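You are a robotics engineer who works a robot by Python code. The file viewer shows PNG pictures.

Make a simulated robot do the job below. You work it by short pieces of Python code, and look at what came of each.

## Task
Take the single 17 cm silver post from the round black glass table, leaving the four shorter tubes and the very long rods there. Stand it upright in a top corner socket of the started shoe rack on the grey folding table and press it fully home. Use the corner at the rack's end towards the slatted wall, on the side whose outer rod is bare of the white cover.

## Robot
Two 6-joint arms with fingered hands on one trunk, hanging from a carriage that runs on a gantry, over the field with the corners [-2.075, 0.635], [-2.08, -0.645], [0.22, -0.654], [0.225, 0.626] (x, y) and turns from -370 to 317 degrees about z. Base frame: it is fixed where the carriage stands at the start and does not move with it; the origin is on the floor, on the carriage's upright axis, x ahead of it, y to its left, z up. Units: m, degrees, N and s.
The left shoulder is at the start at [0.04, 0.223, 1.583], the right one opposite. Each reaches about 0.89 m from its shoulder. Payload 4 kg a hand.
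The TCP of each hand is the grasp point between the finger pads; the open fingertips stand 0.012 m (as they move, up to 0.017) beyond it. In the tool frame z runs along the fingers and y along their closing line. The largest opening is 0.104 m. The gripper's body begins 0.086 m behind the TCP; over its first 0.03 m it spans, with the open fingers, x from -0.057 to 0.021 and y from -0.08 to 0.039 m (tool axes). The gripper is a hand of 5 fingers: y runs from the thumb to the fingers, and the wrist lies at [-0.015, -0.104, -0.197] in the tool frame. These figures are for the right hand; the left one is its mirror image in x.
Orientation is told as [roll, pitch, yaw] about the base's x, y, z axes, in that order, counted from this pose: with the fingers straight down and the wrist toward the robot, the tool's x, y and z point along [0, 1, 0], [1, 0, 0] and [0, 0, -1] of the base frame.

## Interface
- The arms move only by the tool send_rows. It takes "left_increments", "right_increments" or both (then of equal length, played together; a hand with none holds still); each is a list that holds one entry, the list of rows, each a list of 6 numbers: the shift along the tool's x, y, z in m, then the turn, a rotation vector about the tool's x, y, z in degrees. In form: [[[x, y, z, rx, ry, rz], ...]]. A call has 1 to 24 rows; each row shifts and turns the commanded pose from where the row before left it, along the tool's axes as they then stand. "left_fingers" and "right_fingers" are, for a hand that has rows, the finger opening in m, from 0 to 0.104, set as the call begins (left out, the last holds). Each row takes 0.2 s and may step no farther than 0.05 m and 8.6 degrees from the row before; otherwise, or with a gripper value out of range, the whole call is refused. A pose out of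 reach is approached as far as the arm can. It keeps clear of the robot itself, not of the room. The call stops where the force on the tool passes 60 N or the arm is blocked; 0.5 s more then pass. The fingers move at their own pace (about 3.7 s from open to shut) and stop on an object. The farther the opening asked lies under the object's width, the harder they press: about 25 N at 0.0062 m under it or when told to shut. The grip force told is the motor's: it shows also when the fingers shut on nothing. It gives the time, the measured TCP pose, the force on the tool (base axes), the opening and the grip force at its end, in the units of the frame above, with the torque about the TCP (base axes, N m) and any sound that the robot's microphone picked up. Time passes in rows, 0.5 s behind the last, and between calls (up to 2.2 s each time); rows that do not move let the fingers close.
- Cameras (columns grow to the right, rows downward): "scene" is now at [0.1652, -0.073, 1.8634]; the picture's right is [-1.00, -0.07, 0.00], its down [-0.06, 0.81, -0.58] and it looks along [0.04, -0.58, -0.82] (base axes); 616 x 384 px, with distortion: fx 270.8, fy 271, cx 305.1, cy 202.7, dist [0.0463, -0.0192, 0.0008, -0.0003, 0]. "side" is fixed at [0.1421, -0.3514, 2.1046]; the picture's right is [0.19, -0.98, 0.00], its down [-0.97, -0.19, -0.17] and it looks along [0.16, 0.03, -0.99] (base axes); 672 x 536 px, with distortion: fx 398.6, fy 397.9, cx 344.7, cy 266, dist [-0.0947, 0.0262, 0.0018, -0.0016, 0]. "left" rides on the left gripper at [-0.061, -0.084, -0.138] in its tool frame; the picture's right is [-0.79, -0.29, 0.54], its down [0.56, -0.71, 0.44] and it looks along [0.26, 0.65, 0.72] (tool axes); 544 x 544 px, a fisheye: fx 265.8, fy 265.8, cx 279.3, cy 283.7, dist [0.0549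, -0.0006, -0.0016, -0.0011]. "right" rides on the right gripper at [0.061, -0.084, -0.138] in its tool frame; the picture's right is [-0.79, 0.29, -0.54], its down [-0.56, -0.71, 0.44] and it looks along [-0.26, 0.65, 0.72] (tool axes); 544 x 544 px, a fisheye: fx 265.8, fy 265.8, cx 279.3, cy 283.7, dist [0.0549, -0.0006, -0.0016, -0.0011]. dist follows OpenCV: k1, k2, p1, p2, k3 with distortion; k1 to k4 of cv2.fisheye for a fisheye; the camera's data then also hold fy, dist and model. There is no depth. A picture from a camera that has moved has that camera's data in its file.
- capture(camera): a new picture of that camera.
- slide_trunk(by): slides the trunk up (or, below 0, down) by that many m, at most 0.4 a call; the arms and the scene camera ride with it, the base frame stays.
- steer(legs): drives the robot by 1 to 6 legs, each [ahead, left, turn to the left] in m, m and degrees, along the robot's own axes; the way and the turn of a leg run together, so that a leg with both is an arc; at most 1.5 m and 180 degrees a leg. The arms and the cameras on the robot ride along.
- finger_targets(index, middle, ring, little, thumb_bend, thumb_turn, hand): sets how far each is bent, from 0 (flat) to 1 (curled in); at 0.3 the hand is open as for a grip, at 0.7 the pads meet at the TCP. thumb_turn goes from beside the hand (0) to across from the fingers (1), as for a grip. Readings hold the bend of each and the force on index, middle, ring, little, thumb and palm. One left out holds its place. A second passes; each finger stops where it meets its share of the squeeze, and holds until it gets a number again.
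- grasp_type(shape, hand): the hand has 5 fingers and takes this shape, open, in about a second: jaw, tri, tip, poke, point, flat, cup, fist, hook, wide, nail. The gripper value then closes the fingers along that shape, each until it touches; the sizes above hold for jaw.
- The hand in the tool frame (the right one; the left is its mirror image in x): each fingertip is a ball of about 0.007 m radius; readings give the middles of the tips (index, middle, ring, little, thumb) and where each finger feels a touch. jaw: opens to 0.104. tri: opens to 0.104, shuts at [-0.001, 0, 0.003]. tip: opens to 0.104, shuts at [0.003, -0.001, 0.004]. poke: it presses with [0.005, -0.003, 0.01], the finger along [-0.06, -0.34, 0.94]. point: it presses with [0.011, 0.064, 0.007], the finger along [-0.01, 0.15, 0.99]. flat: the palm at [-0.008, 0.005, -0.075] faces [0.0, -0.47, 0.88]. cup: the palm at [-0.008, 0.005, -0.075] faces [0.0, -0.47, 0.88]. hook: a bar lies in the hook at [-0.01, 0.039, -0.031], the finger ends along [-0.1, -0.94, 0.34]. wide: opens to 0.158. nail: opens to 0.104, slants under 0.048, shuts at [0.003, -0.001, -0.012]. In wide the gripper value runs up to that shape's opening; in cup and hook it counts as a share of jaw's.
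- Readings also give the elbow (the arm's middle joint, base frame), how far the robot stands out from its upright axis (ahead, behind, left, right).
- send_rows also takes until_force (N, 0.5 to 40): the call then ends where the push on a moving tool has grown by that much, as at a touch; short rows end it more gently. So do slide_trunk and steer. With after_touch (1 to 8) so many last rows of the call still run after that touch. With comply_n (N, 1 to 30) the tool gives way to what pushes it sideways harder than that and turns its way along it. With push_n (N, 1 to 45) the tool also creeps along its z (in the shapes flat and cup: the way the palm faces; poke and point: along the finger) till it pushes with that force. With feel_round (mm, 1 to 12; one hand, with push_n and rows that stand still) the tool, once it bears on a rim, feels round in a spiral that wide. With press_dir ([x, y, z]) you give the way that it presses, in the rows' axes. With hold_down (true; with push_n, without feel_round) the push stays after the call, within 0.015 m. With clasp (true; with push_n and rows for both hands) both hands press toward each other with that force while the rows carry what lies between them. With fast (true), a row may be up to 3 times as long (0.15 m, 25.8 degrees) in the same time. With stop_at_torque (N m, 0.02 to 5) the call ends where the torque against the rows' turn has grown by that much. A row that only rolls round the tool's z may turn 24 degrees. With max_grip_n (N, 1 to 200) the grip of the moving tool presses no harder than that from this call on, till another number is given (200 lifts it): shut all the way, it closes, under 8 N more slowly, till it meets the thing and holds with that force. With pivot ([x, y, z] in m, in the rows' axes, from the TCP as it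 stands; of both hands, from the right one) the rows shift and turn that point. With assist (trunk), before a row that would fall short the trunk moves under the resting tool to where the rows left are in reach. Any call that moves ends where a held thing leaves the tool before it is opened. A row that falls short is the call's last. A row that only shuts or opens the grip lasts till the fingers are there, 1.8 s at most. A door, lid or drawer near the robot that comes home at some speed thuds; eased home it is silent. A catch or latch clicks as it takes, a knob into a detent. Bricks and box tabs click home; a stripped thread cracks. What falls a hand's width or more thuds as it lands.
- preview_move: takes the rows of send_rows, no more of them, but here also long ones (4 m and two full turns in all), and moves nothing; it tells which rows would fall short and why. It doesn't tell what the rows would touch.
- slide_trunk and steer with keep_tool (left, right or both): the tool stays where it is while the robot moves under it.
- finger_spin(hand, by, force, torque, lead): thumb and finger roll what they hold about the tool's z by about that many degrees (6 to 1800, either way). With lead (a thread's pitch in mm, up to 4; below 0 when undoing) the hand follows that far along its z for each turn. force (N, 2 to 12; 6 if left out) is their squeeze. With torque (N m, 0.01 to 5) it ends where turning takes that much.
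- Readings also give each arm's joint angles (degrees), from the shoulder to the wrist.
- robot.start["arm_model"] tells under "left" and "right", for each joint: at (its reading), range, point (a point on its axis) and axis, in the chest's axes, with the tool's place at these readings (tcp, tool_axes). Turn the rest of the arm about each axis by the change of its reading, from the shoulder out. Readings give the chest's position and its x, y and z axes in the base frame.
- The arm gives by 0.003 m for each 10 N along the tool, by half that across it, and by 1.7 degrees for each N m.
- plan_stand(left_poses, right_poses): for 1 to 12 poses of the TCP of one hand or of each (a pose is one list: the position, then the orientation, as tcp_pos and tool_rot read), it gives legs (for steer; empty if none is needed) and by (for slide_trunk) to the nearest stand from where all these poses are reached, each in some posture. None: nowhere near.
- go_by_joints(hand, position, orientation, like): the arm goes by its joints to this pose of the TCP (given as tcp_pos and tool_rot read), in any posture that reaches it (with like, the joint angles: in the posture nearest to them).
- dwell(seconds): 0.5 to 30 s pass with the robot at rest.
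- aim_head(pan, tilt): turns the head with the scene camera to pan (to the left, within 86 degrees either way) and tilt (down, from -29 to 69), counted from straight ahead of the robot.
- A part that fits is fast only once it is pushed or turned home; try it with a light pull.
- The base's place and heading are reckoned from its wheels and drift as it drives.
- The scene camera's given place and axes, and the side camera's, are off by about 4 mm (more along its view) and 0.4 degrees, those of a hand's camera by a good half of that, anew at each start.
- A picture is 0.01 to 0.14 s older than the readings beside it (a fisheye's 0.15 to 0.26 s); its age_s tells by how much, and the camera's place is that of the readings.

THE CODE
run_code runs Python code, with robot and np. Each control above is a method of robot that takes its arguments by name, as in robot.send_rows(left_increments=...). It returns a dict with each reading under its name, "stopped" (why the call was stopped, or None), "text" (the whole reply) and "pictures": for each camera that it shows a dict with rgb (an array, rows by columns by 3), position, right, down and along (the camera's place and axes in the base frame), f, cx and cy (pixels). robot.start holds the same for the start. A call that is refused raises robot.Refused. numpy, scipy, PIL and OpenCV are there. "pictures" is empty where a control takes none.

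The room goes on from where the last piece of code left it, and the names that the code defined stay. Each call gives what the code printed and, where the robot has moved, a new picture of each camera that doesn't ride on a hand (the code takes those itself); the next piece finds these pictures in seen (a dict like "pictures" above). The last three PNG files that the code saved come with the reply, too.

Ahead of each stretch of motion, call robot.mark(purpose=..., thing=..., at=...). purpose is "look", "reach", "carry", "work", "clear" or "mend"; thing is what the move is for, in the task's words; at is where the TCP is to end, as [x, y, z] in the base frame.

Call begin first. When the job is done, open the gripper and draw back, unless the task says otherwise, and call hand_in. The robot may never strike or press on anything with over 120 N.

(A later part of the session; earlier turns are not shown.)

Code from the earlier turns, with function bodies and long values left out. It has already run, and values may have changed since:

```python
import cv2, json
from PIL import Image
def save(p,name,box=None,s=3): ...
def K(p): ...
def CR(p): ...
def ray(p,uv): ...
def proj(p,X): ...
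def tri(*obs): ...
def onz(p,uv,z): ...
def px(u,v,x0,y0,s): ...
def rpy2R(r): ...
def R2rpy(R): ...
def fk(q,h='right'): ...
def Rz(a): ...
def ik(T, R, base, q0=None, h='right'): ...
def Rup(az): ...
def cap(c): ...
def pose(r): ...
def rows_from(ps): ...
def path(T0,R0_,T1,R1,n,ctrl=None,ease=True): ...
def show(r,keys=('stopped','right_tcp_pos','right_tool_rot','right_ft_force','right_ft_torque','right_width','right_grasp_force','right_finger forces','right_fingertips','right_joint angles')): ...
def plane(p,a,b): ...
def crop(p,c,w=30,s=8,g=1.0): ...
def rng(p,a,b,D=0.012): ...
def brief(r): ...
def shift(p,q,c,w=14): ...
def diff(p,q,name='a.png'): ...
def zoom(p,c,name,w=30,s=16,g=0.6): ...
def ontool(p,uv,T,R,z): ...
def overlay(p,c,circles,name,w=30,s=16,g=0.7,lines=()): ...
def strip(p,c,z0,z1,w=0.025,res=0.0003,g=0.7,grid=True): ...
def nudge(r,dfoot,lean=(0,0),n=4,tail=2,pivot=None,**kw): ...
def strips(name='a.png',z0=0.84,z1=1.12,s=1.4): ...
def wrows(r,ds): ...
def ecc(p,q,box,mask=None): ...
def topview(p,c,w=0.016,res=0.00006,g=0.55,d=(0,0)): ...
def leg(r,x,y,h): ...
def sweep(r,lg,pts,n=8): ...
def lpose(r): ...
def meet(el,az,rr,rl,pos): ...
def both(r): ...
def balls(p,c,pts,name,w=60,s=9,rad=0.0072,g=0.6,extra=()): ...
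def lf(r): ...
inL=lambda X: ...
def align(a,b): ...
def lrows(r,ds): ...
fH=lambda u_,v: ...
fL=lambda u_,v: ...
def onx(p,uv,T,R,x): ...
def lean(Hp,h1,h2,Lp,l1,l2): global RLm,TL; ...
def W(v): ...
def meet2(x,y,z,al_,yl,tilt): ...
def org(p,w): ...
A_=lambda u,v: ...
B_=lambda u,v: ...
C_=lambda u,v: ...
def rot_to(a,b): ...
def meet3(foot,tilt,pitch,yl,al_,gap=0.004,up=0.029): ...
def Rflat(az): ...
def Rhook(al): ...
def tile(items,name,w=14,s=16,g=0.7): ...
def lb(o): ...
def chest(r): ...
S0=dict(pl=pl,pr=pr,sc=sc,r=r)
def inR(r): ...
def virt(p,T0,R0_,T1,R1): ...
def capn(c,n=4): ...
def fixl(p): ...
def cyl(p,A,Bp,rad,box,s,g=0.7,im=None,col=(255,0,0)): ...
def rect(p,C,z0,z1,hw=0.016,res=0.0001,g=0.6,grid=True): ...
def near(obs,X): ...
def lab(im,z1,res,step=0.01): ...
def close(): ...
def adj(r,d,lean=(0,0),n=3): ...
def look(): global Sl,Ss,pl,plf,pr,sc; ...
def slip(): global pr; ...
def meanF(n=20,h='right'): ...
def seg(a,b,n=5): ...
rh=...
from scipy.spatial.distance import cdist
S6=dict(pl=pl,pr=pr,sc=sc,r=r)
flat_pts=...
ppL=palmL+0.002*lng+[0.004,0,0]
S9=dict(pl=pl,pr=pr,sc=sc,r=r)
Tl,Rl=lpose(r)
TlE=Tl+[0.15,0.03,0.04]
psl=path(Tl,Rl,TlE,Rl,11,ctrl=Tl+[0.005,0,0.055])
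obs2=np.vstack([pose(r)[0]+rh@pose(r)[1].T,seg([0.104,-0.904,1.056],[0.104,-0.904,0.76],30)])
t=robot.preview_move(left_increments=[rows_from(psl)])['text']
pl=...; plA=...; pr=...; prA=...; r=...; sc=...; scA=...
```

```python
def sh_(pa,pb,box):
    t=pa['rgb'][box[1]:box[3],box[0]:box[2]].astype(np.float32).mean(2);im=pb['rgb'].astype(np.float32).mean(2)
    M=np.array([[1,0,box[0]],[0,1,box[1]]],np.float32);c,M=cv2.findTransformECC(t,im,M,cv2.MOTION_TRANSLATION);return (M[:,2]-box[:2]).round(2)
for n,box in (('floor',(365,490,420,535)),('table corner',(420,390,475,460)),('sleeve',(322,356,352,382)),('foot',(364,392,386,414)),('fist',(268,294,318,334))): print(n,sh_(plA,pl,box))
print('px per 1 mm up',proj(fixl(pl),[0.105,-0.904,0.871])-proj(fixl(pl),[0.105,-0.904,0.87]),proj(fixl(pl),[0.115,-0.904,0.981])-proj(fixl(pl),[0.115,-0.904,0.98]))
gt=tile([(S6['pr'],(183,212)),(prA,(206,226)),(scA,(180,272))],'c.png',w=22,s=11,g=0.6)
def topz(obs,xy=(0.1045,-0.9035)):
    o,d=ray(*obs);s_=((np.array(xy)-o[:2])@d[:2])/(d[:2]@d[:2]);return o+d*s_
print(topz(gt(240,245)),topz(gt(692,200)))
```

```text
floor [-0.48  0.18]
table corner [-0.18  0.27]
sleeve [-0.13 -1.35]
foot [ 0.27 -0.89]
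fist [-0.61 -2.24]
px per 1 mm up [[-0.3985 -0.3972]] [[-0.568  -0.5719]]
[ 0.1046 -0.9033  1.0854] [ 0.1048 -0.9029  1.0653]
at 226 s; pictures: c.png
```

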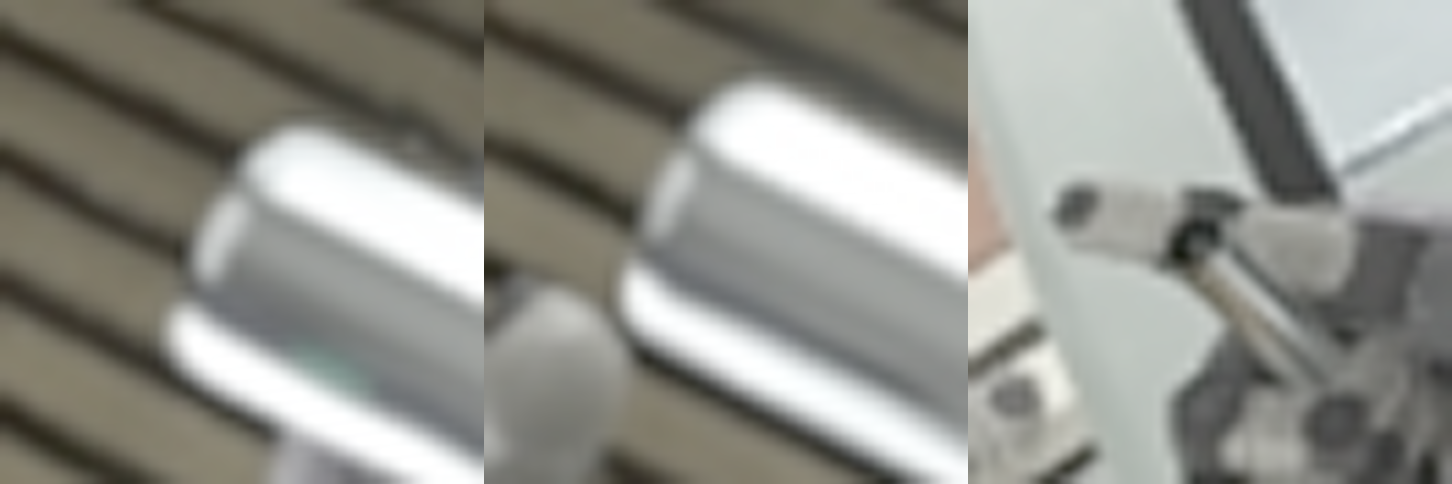

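```python
Tr,Rr=pose(r)
robot.mark(purpose='work',thing='17 cm silver post',at=[float(v) for v in Tr+[0,0,-0.0025]])
r=robot.send_rows(right_increments=[wrows(r,[[0,0,-0.0013]]*2)]);print(r['right_ft_force'])
robot.mark(purpose='clear',thing='17 cm silver post',at=[0.02,-0.87,1.10])
r=robot.send_rows(right_increments=[[[0]*6]*5+[[0,0.0005,-0.001,0,0,0]]*6],right_fingers=0.104);brief(r)
Tr,Rr=pose(r);tips=np.array(r['right_fingertips'])
hp=np.vstack([tips,seg([0.03,-0.03,-0.085],tips[4]),[[x,0.012,-0.08] for x in (0.01,-0.02,-0.05)],[[x,0.045,-0.02] for x in (0.007,-0.01,-0.028)],[[-0.048,0.045,-0.045],[-0.05,0.035,-0.075]]])
post=np.array(seg([0.108,-0.905,1.06],[0.108,-0.905,0.9],40));bar=np.array(seg([0.105,-0.904,0.907],[0.08,-1.169,0.907],40)+seg([0.105,-0.904,0.9],[-0.517,-0.84,0.9],80))
TrE=Tr+[-0.14,0.0,0.10];psr=path(Tr,Rr,TrE,Rr,12,ctrl=Tr+[-0.04,-0.05,0.06])
for T2_,R2_ in psr: print(T2_.round(3),round(float(cdist(T2_+hp@R2_.T,post).min()-0.0135),3),round(float(cdist(T2_+hp@R2_.T,bar).min()-0.016),3),round(float(cdist([T2_+R2_@[-0.015,-0.104,-0.197]],bar).min()),3))
print(robot.preview_move(right_increments=[rows_from(psr)])['text'])
pl=cap('left');save(pl,'left.png',(190,220,420,440),4)
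```

```text
[0.5, 1.8, 3.2]
stopped None
right_tcp_pos [0.152, -0.8816, 0.999]
right_tool_rot [105.8, -3.3, -72.5]
right_ft_force [-0.4, 0.0, 0.5]
right_ft_torque [0.0, 0.04, 0.02]
right_width 0.0396
right_grasp_force 0.0
right_bend [0.59, 0.53, 0.58, 0.67, 0.78, 0.13]
right_finger forces [0.1, 0.0, 0.0, 0.1, 0.0, 0.1]
right_fingertips [[0.0099, 0.0329, -0.0168], [-0.0108, 0.0355, -0.0098], [-0.0291, 0.0298, -0.0165], [-0.0481, 0.0217, -0.0298], [0.049, 0.0483, -0.0421]]
right_joint angles [25.7, -6.2, 0.0, 56.2, 103.3, -69.9, -7.4]
["right joints allow a turn about the tool's z of: [100.0, -10.0]", 'robot x, y, heading: [0.0894, -0.3294, -90.0]']
[ 0.152 -0.882  0.999] 0.002 0.008 0.052
[ 0.148 -0.886  1.004] 0.008 0.014 0.051
[ 0.142 -0.891  1.012] 0.016 0.023 0.051
[ 0.134 -0.897  1.021] 0.014 0.033 0.055
[ 0.124 -0.902  1.032] 0.013 0.046 0.062
[ 0.111 -0.905  1.043] 0.016 0.061 0.071
[ 0.097 -0.907  1.054] 0.022 0.077 0.081
[ 0.081 -0.905  1.065] 0.028 0.089 0.092
[ 0.065 -0.902  1.074] 0.037 0.097 0.102
[ 0.048 -0.897  1.083] 0.049 0.104 0.11
[ 0.033 -0.891  1.09 ] 0.062 0.11 0.118
[ 0.021 -0.886  1.095] 0.073 0.114 0.125
[ 0.012 -0.882  1.099] 0.081 0.117 0.129
every row is in reach
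right fingertips at the last pose, as now bent (base frame): [[0.002, -0.919, 1.104], [0.015, -0.919, 1.088], [0.013, -0.915, 1.068], [0.003, -0.91, 1.045], [-0.027, -0.942, 1.136]]
at 230 s; pictures: scene, side, left.png
```

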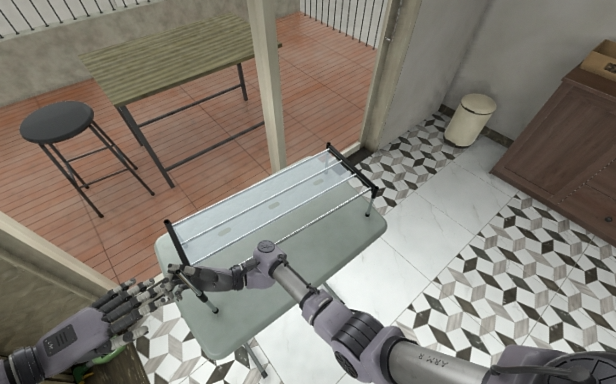

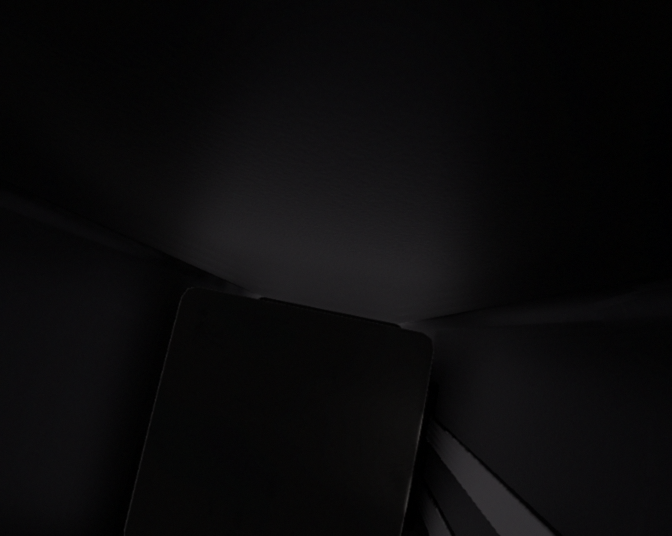

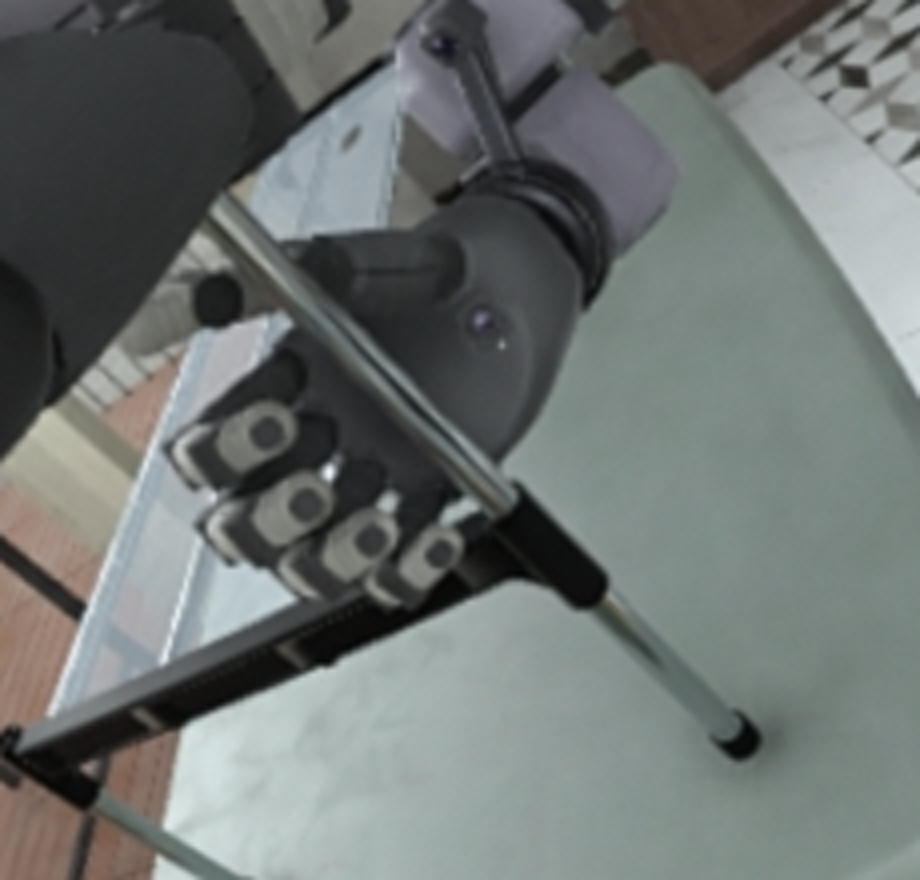

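```python
TrE=np.array([0.03,-0.70,1.08]);c1_=Tr+[-0.035,-0.06,0.09];c2_=Tr+[-0.14,-0.03,0.10]
ss=[0.5*u_+0.5*(3*u_*u_-2*u_**3) for u_ in np.linspace(0,1,17)]
psr=[((1-s_)**3*Tr+3*s_*(1-s_)**2*c1_+3*s_*s_*(1-s_)*c2_+s_**3*TrE,Rr) for s_ in ss]
cl=[round(float(cdist(T2_+hp@R2_.T,post).min()-0.0135),3) for T2_,R2_ in psr];cw=[round(float(cdist([T2_+R2_@[-0.015,-0.104,-0.197]],bar).min()),3) for T2_,R2_ in psr];print(cl,cw)
t=robot.preview_move(right_increments=[rows_from(psr)])['text'];print(t)
if 'would fall short' not in t and min(cl[1:])>0.008 and min(cw)>0.049:
    robot.mark(purpose='clear',thing='17 cm silver post',at=[float(v) for v in TrE])
    r=robot.send_rows(right_increments=[rows_from(psr)]);both(r)
    pl,pr,sc=capn('left'),capn('right'),capn('scene');save(pl,'left.png',s=2);save(pr,'right.png',s=2);save(sc,'scene.png',(130,130,410,370),4)
```

```text
[0.002, 0.01, 0.019, 0.017, 0.017, 0.019, 0.022, 0.023, 0.027, 0.034, 0.044, 0.057, 0.074, 0.096, 0.119, 0.141, 0.16] [0.052, 0.052, 0.056, 0.063, 0.073, 0.083, 0.093, 0.102, 0.11, 0.118, 0.127, 0.14, 0.156, 0.176, 0.198, 0.219, 0.238]
every row is in reach
right fingertips at the last pose, as now bent (base frame): [[0.02, -0.737, 1.085], [0.033, -0.738, 1.069], [0.031, -0.733, 1.049], [0.021, -0.728, 1.026], [-0.009, -0.761, 1.117]]
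None ['robot x, y, heading: [0.0894, -0.3294, -90.0]', 'chest position: [0.0888, -0.3353, 1.3518]']
left tcp_pos [0.2262, -0.864, 1.0272]
left tool_rot [2.3, -27.3, -178.8]
left ft_force [2.0, -1.0, 0.4]
left width 0.0959
left grasp_force 0.0
left finger forces [0.0, 0.0, 0.1, 0.0, 0.0, 0.1]
left fingertips [[-0.0145, 0.0955, -0.0251], [0.0102, 0.105, -0.0186], [0.0344, 0.0973, -0.0239], [0.0585, 0.0752, -0.0364], [-0.0402, 0.0567, -0.0469]]
left joint angles [27.5, 11.9, 0.0, 94.3, 78.2, -99.7, -61.6]
right tcp_pos [0.0287, -0.7008, 1.0786]
right tool_rot [105.9, -3.2, -72.6]
right ft_force [-0.9, -0.2, -1.3]
right width 0.0396
right grasp_force 0.1
right finger forces [0.0, 0.0, 0.0, 0.0, 0.0, 0.0]
right fingertips [[0.0099, 0.0329, -0.0168], [-0.0108, 0.0355, -0.0098], [-0.0291, 0.0298, -0.0165], [-0.0481, 0.0217, -0.0298], [0.049, 0.0483, -0.0421]]
right joint angles [-11.2, 13.7, 0.0, 116.1, 113.1, -61.6, 15.4]
at 234 s; pictures: scene, side, left.png, right.png, scene.png
```

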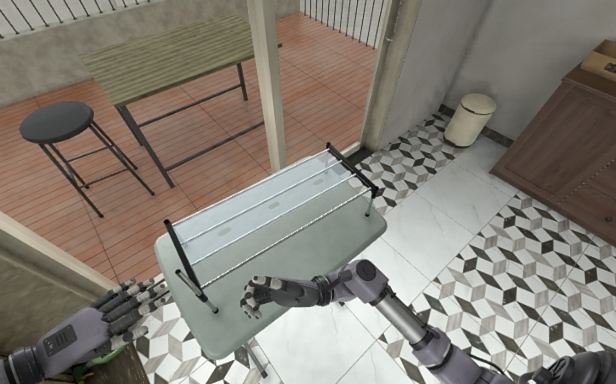

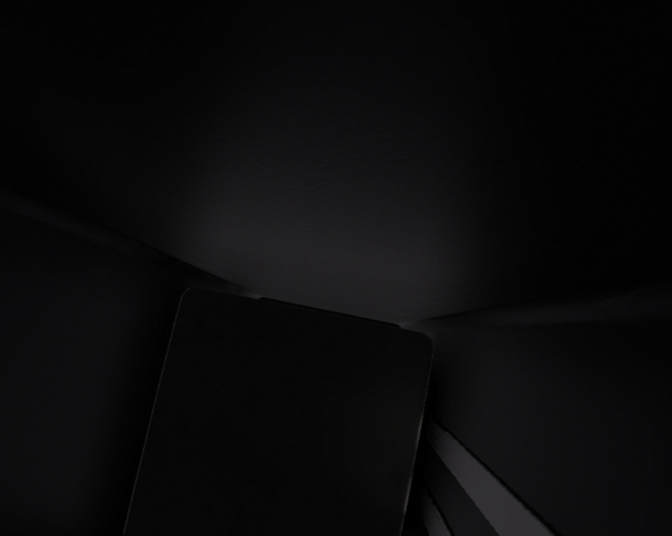

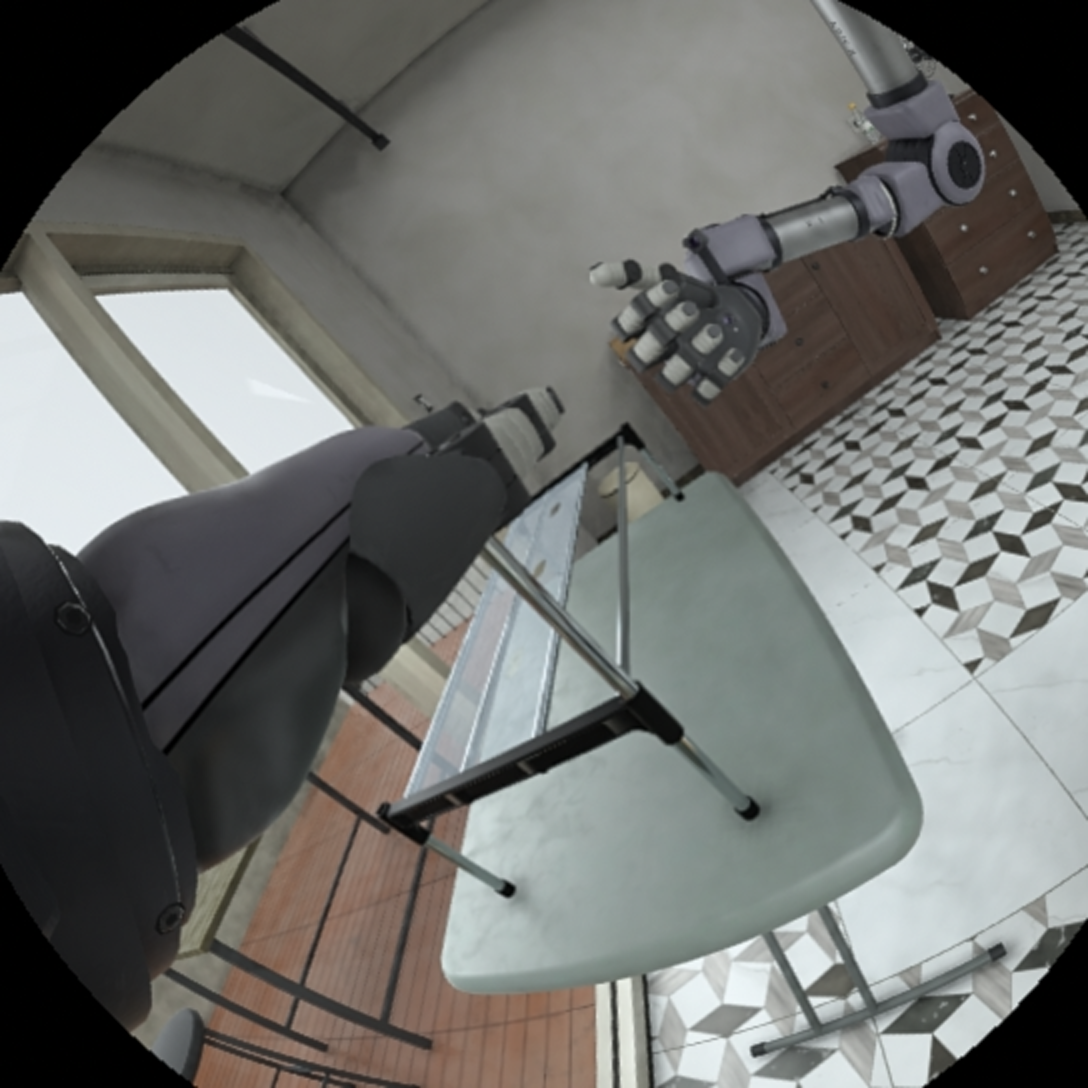

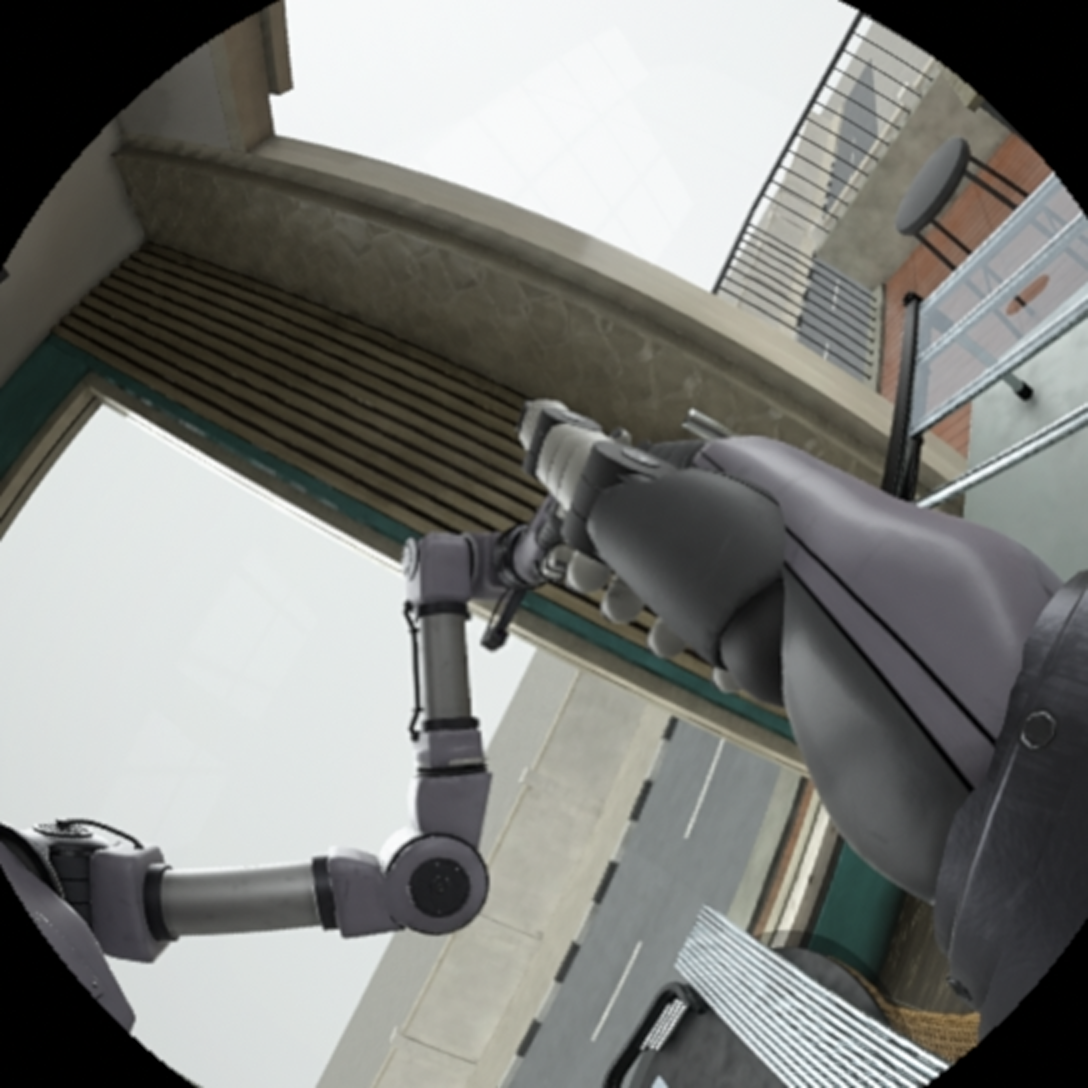

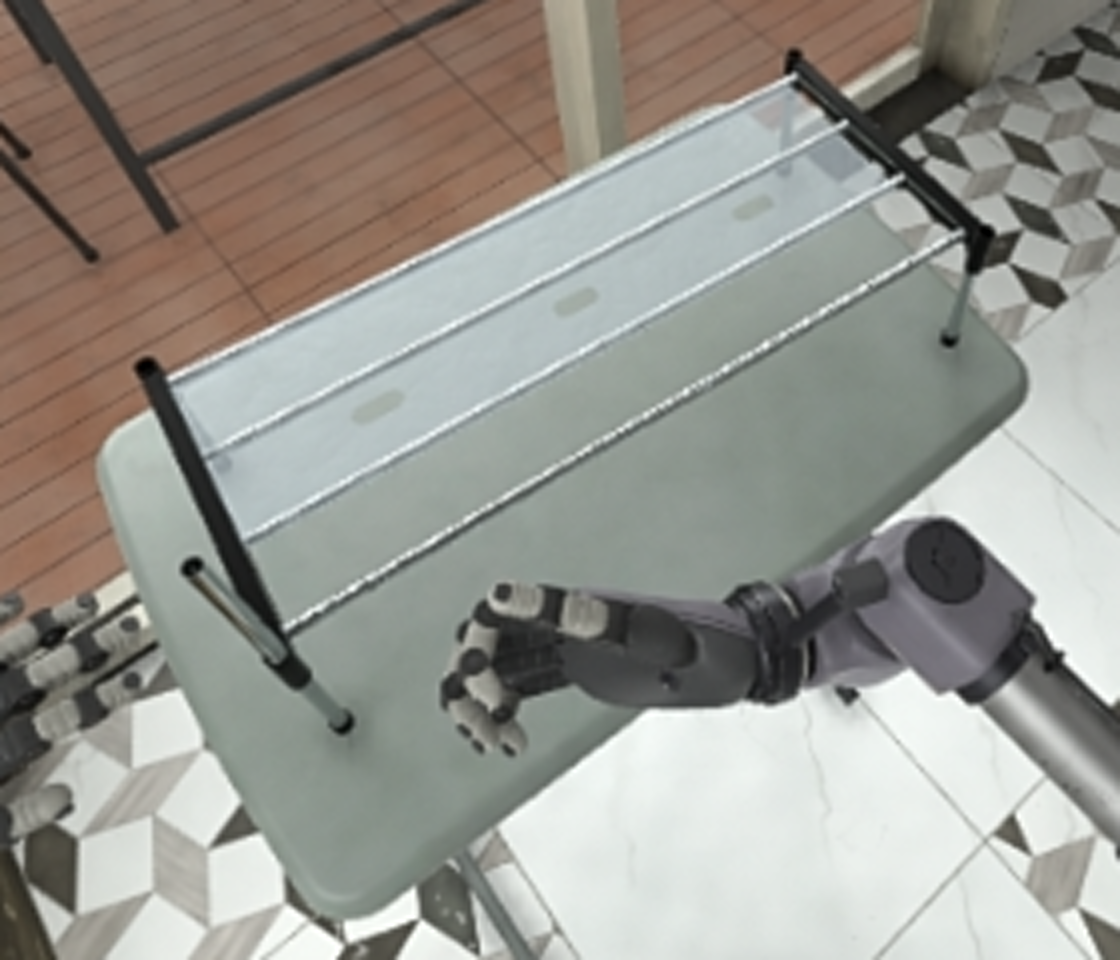

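```python
Tl,Rl=lpose(r);TlE=Tl+[0.05,0.15,0.02]
rl=rows_from(path(Tl,Rl,TlE,Rz(45)@Rl,10))
psl=path(Tl,Rl,TlE,Rz(45)@Rl,10);print([round(float(cdist(T1_+flat_pts@R1_.T,post).min()-0.014),3) for T1_,R1_ in psl])
t=robot.preview_move(left_increments=[rl])['text'];print(t)
plB=pl
if 'would fall short' not in t:
    robot.mark(purpose='clear',thing='17 cm silver post',at=[float(v) for v in TlE])
    r=robot.send_rows(left_increments=[rl]);print(r['stopped'],r['left_tcp_pos'])
pl,pr,sc=capn('left'),capn('right'),capn('scene');save(pl,'left.png',s=2)
C=np.array([0.105,-0.904,0.919])
ims=[lab(rect(p,C,0.735,1.085,hw=0.025,res=0.0003)[0][:1160].copy(),1.085,0.0003,0.01) for p in (fixl(plB),fixl(pl),sc,pr)]
Image.fromarray(np.hstack(ims)).save('a.png')
print('rack shift px',sh_(S0['sc'],sc,(206,302,226,320)),sh_(S0['sc'],sc,(362,180,384,222)))
```

```text
[0.04, 0.045, 0.054, 0.066, 0.08, 0.096, 0.112, 0.129, 0.144, 0.156, 0.165]
left hand would fall short: row 9, 10 (row 9: joint 3 at its end (1 is at the shoulder); short by 0.007 m and 2.0 degrees; another posture of the arm reaches the last pose; with assist the robot looks for a place from which the rows are in reach)
left fingertips at the last pose, as now bent (base frame): [[0.213, -0.757, 1.113], [0.223, -0.783, 1.113], [0.248, -0.792, 1.114], [0.283, -0.79, 1.116], [0.225, -0.707, 1.114]]
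rack shift px [-0.   -0.31] [-0.19 -0.19]
at 234 s; pictures: scene, side, left.png, a.png
```

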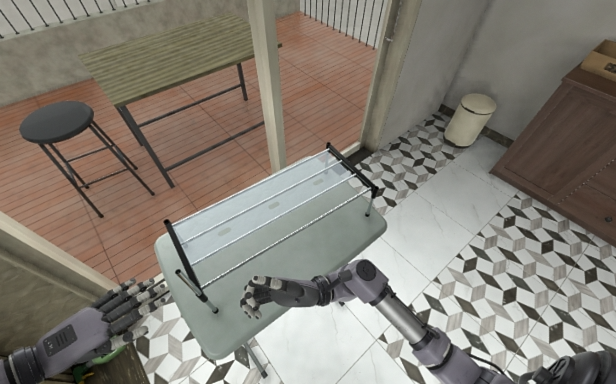

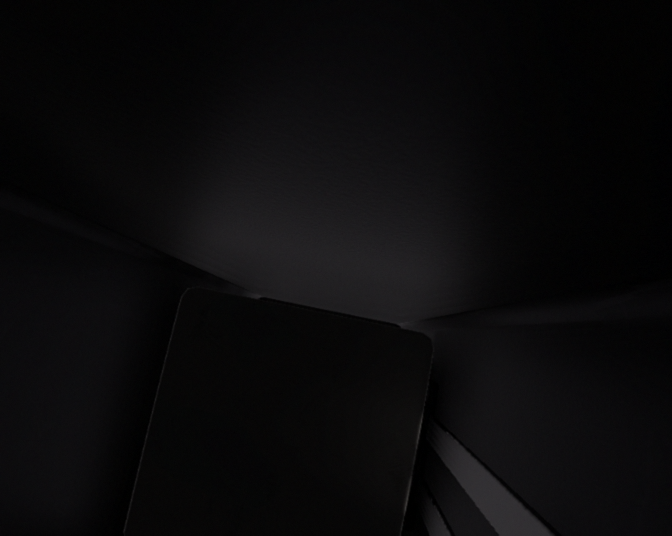

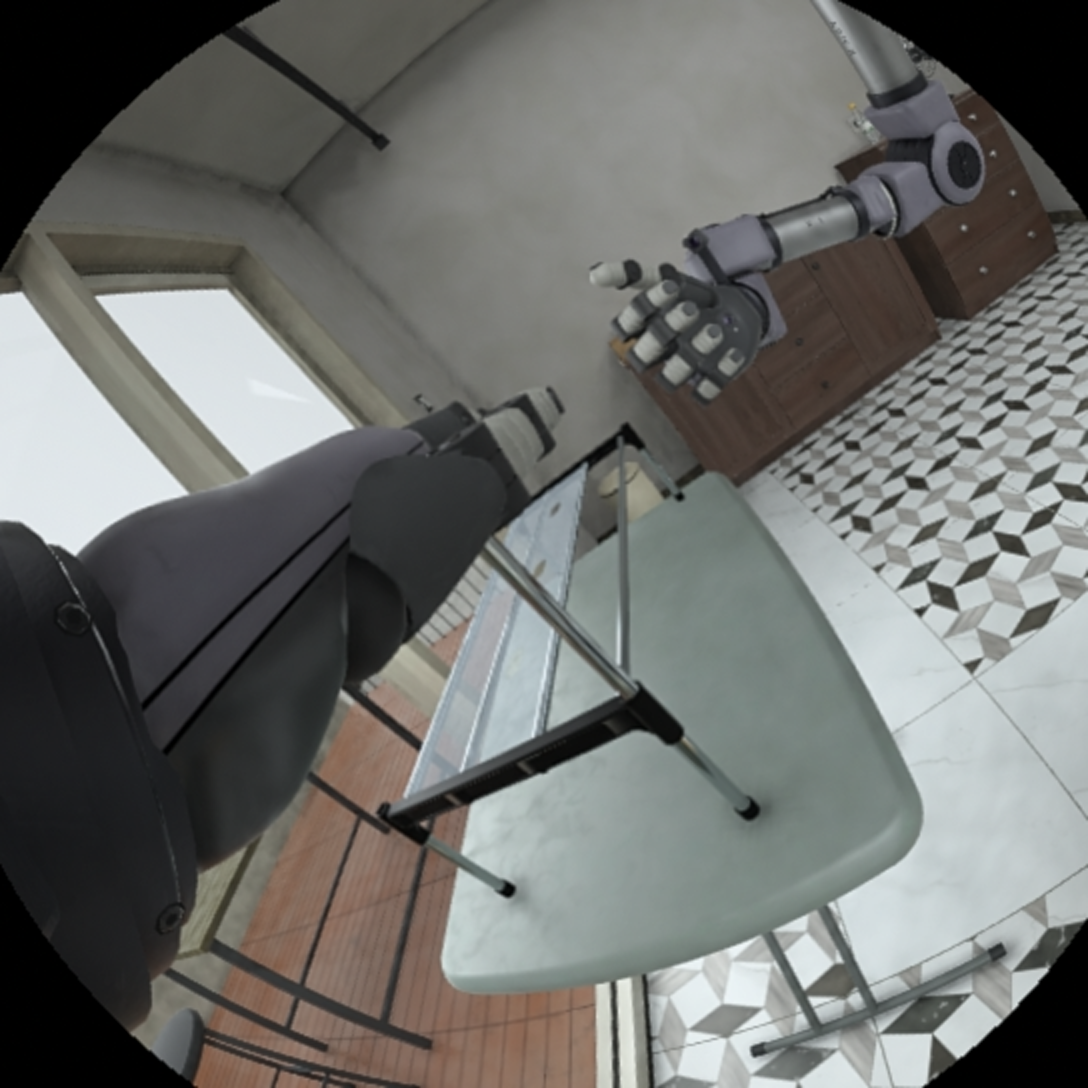

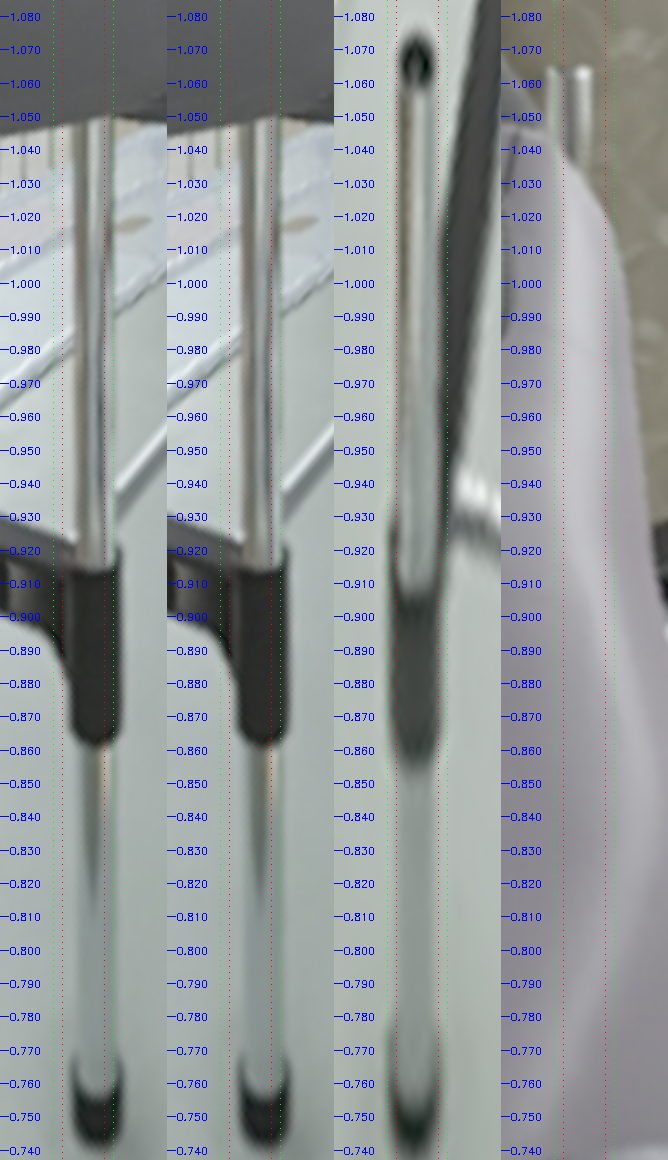

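```python
Tl,Rl=lpose(r);TlE=Tl+[0.09,0.10,0.0]
rl=rows_from(path(Tl,Rl,TlE,Rz(25)@Rl,9))
t=robot.preview_move(left_increments=[rl])['text'];print(t)
if 'would fall short' not in t:
    robot.mark(purpose='clear',thing='17 cm silver post',at=[float(v) for v in TlE])
    r=robot.send_rows(left_increments=[rl]);print(r['stopped'],r['left_tcp_pos'],r['left_ft_force'])
pl,sc=capn('left'),capn('scene');save(pl,'left.png',s=2);save(sc,'scene.png',(60,130,410,384),3)
```

```text
every row is in reach
left fingertips at the last pose, as now bent (base frame): [[0.242, -0.783, 1.093], [0.242, -0.811, 1.093], [0.263, -0.828, 1.094], [0.296, -0.838, 1.096], [0.27, -0.74, 1.093]]
None [0.3141, -0.7637, 1.0286] [-0.3, 0.1, -0.3]
at 236 s; pictures: scene, side, left.png, scene.png
```

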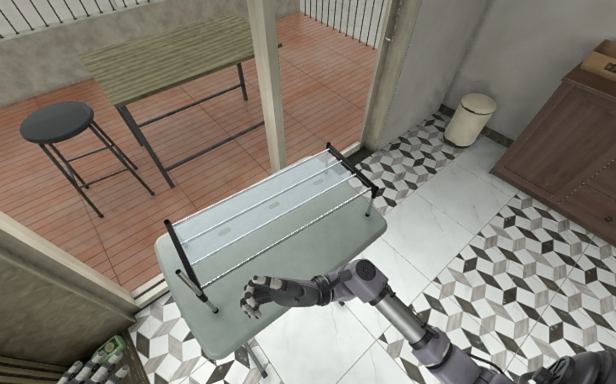

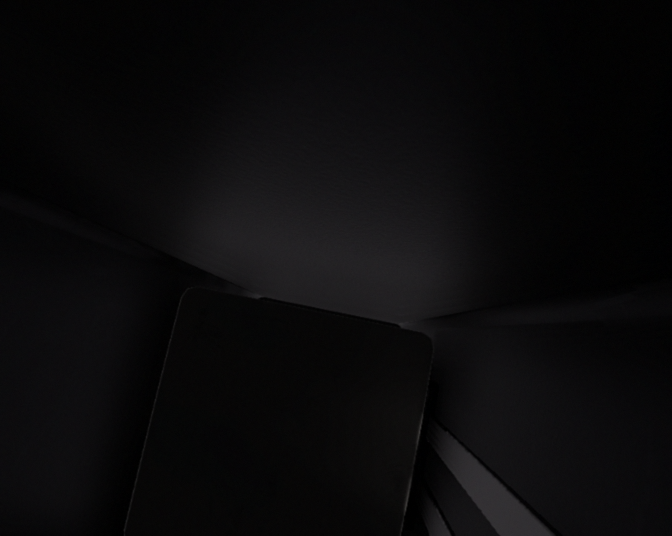

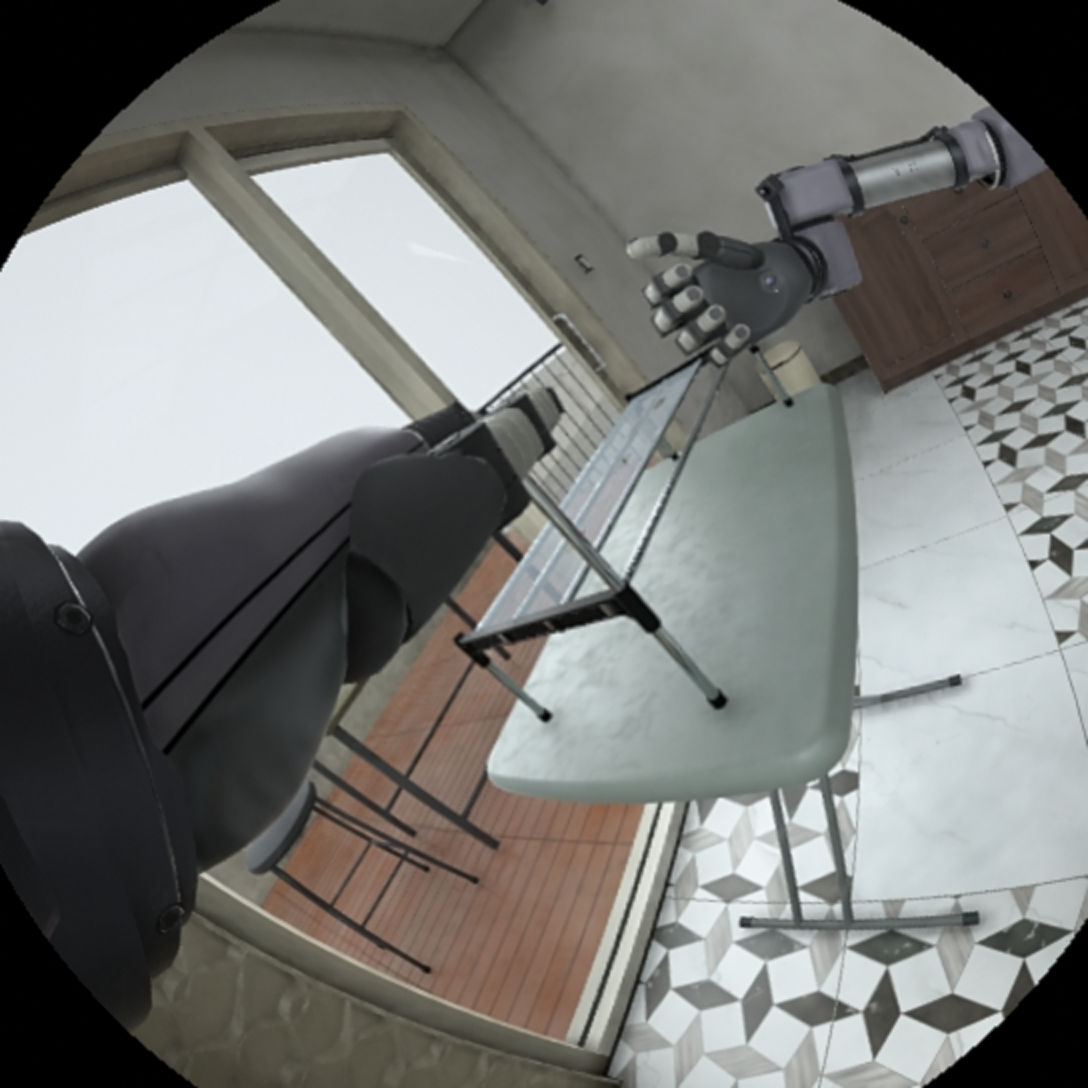

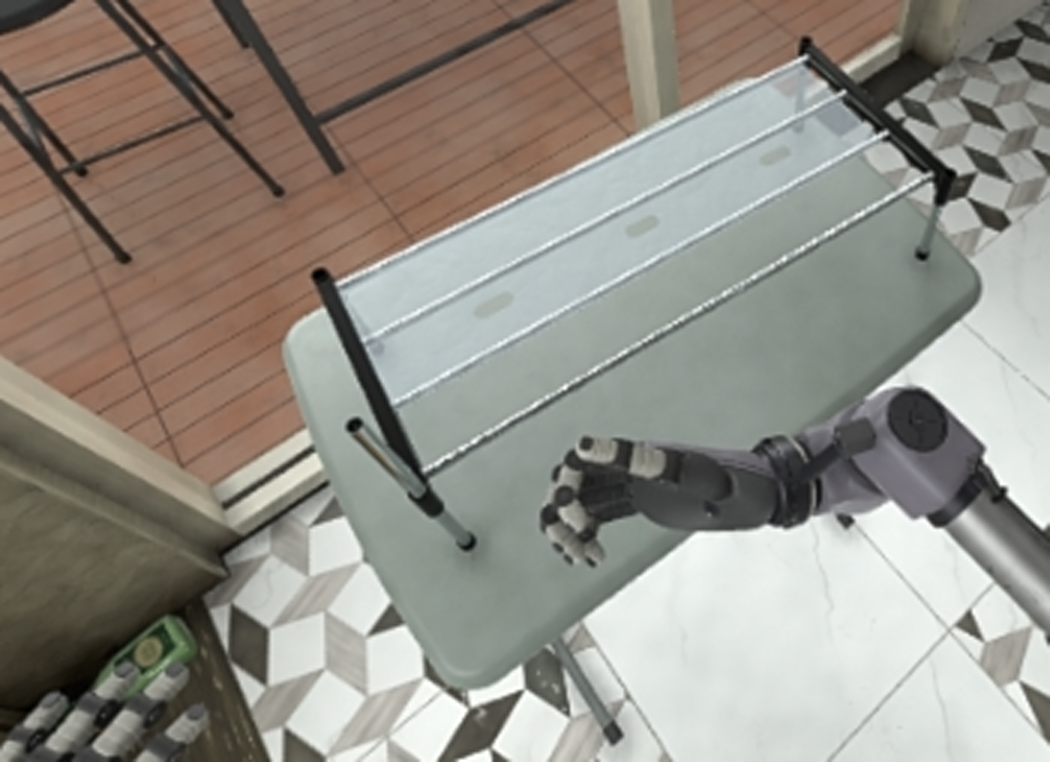

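Request:
hand_in()

```text
Handed in.
```

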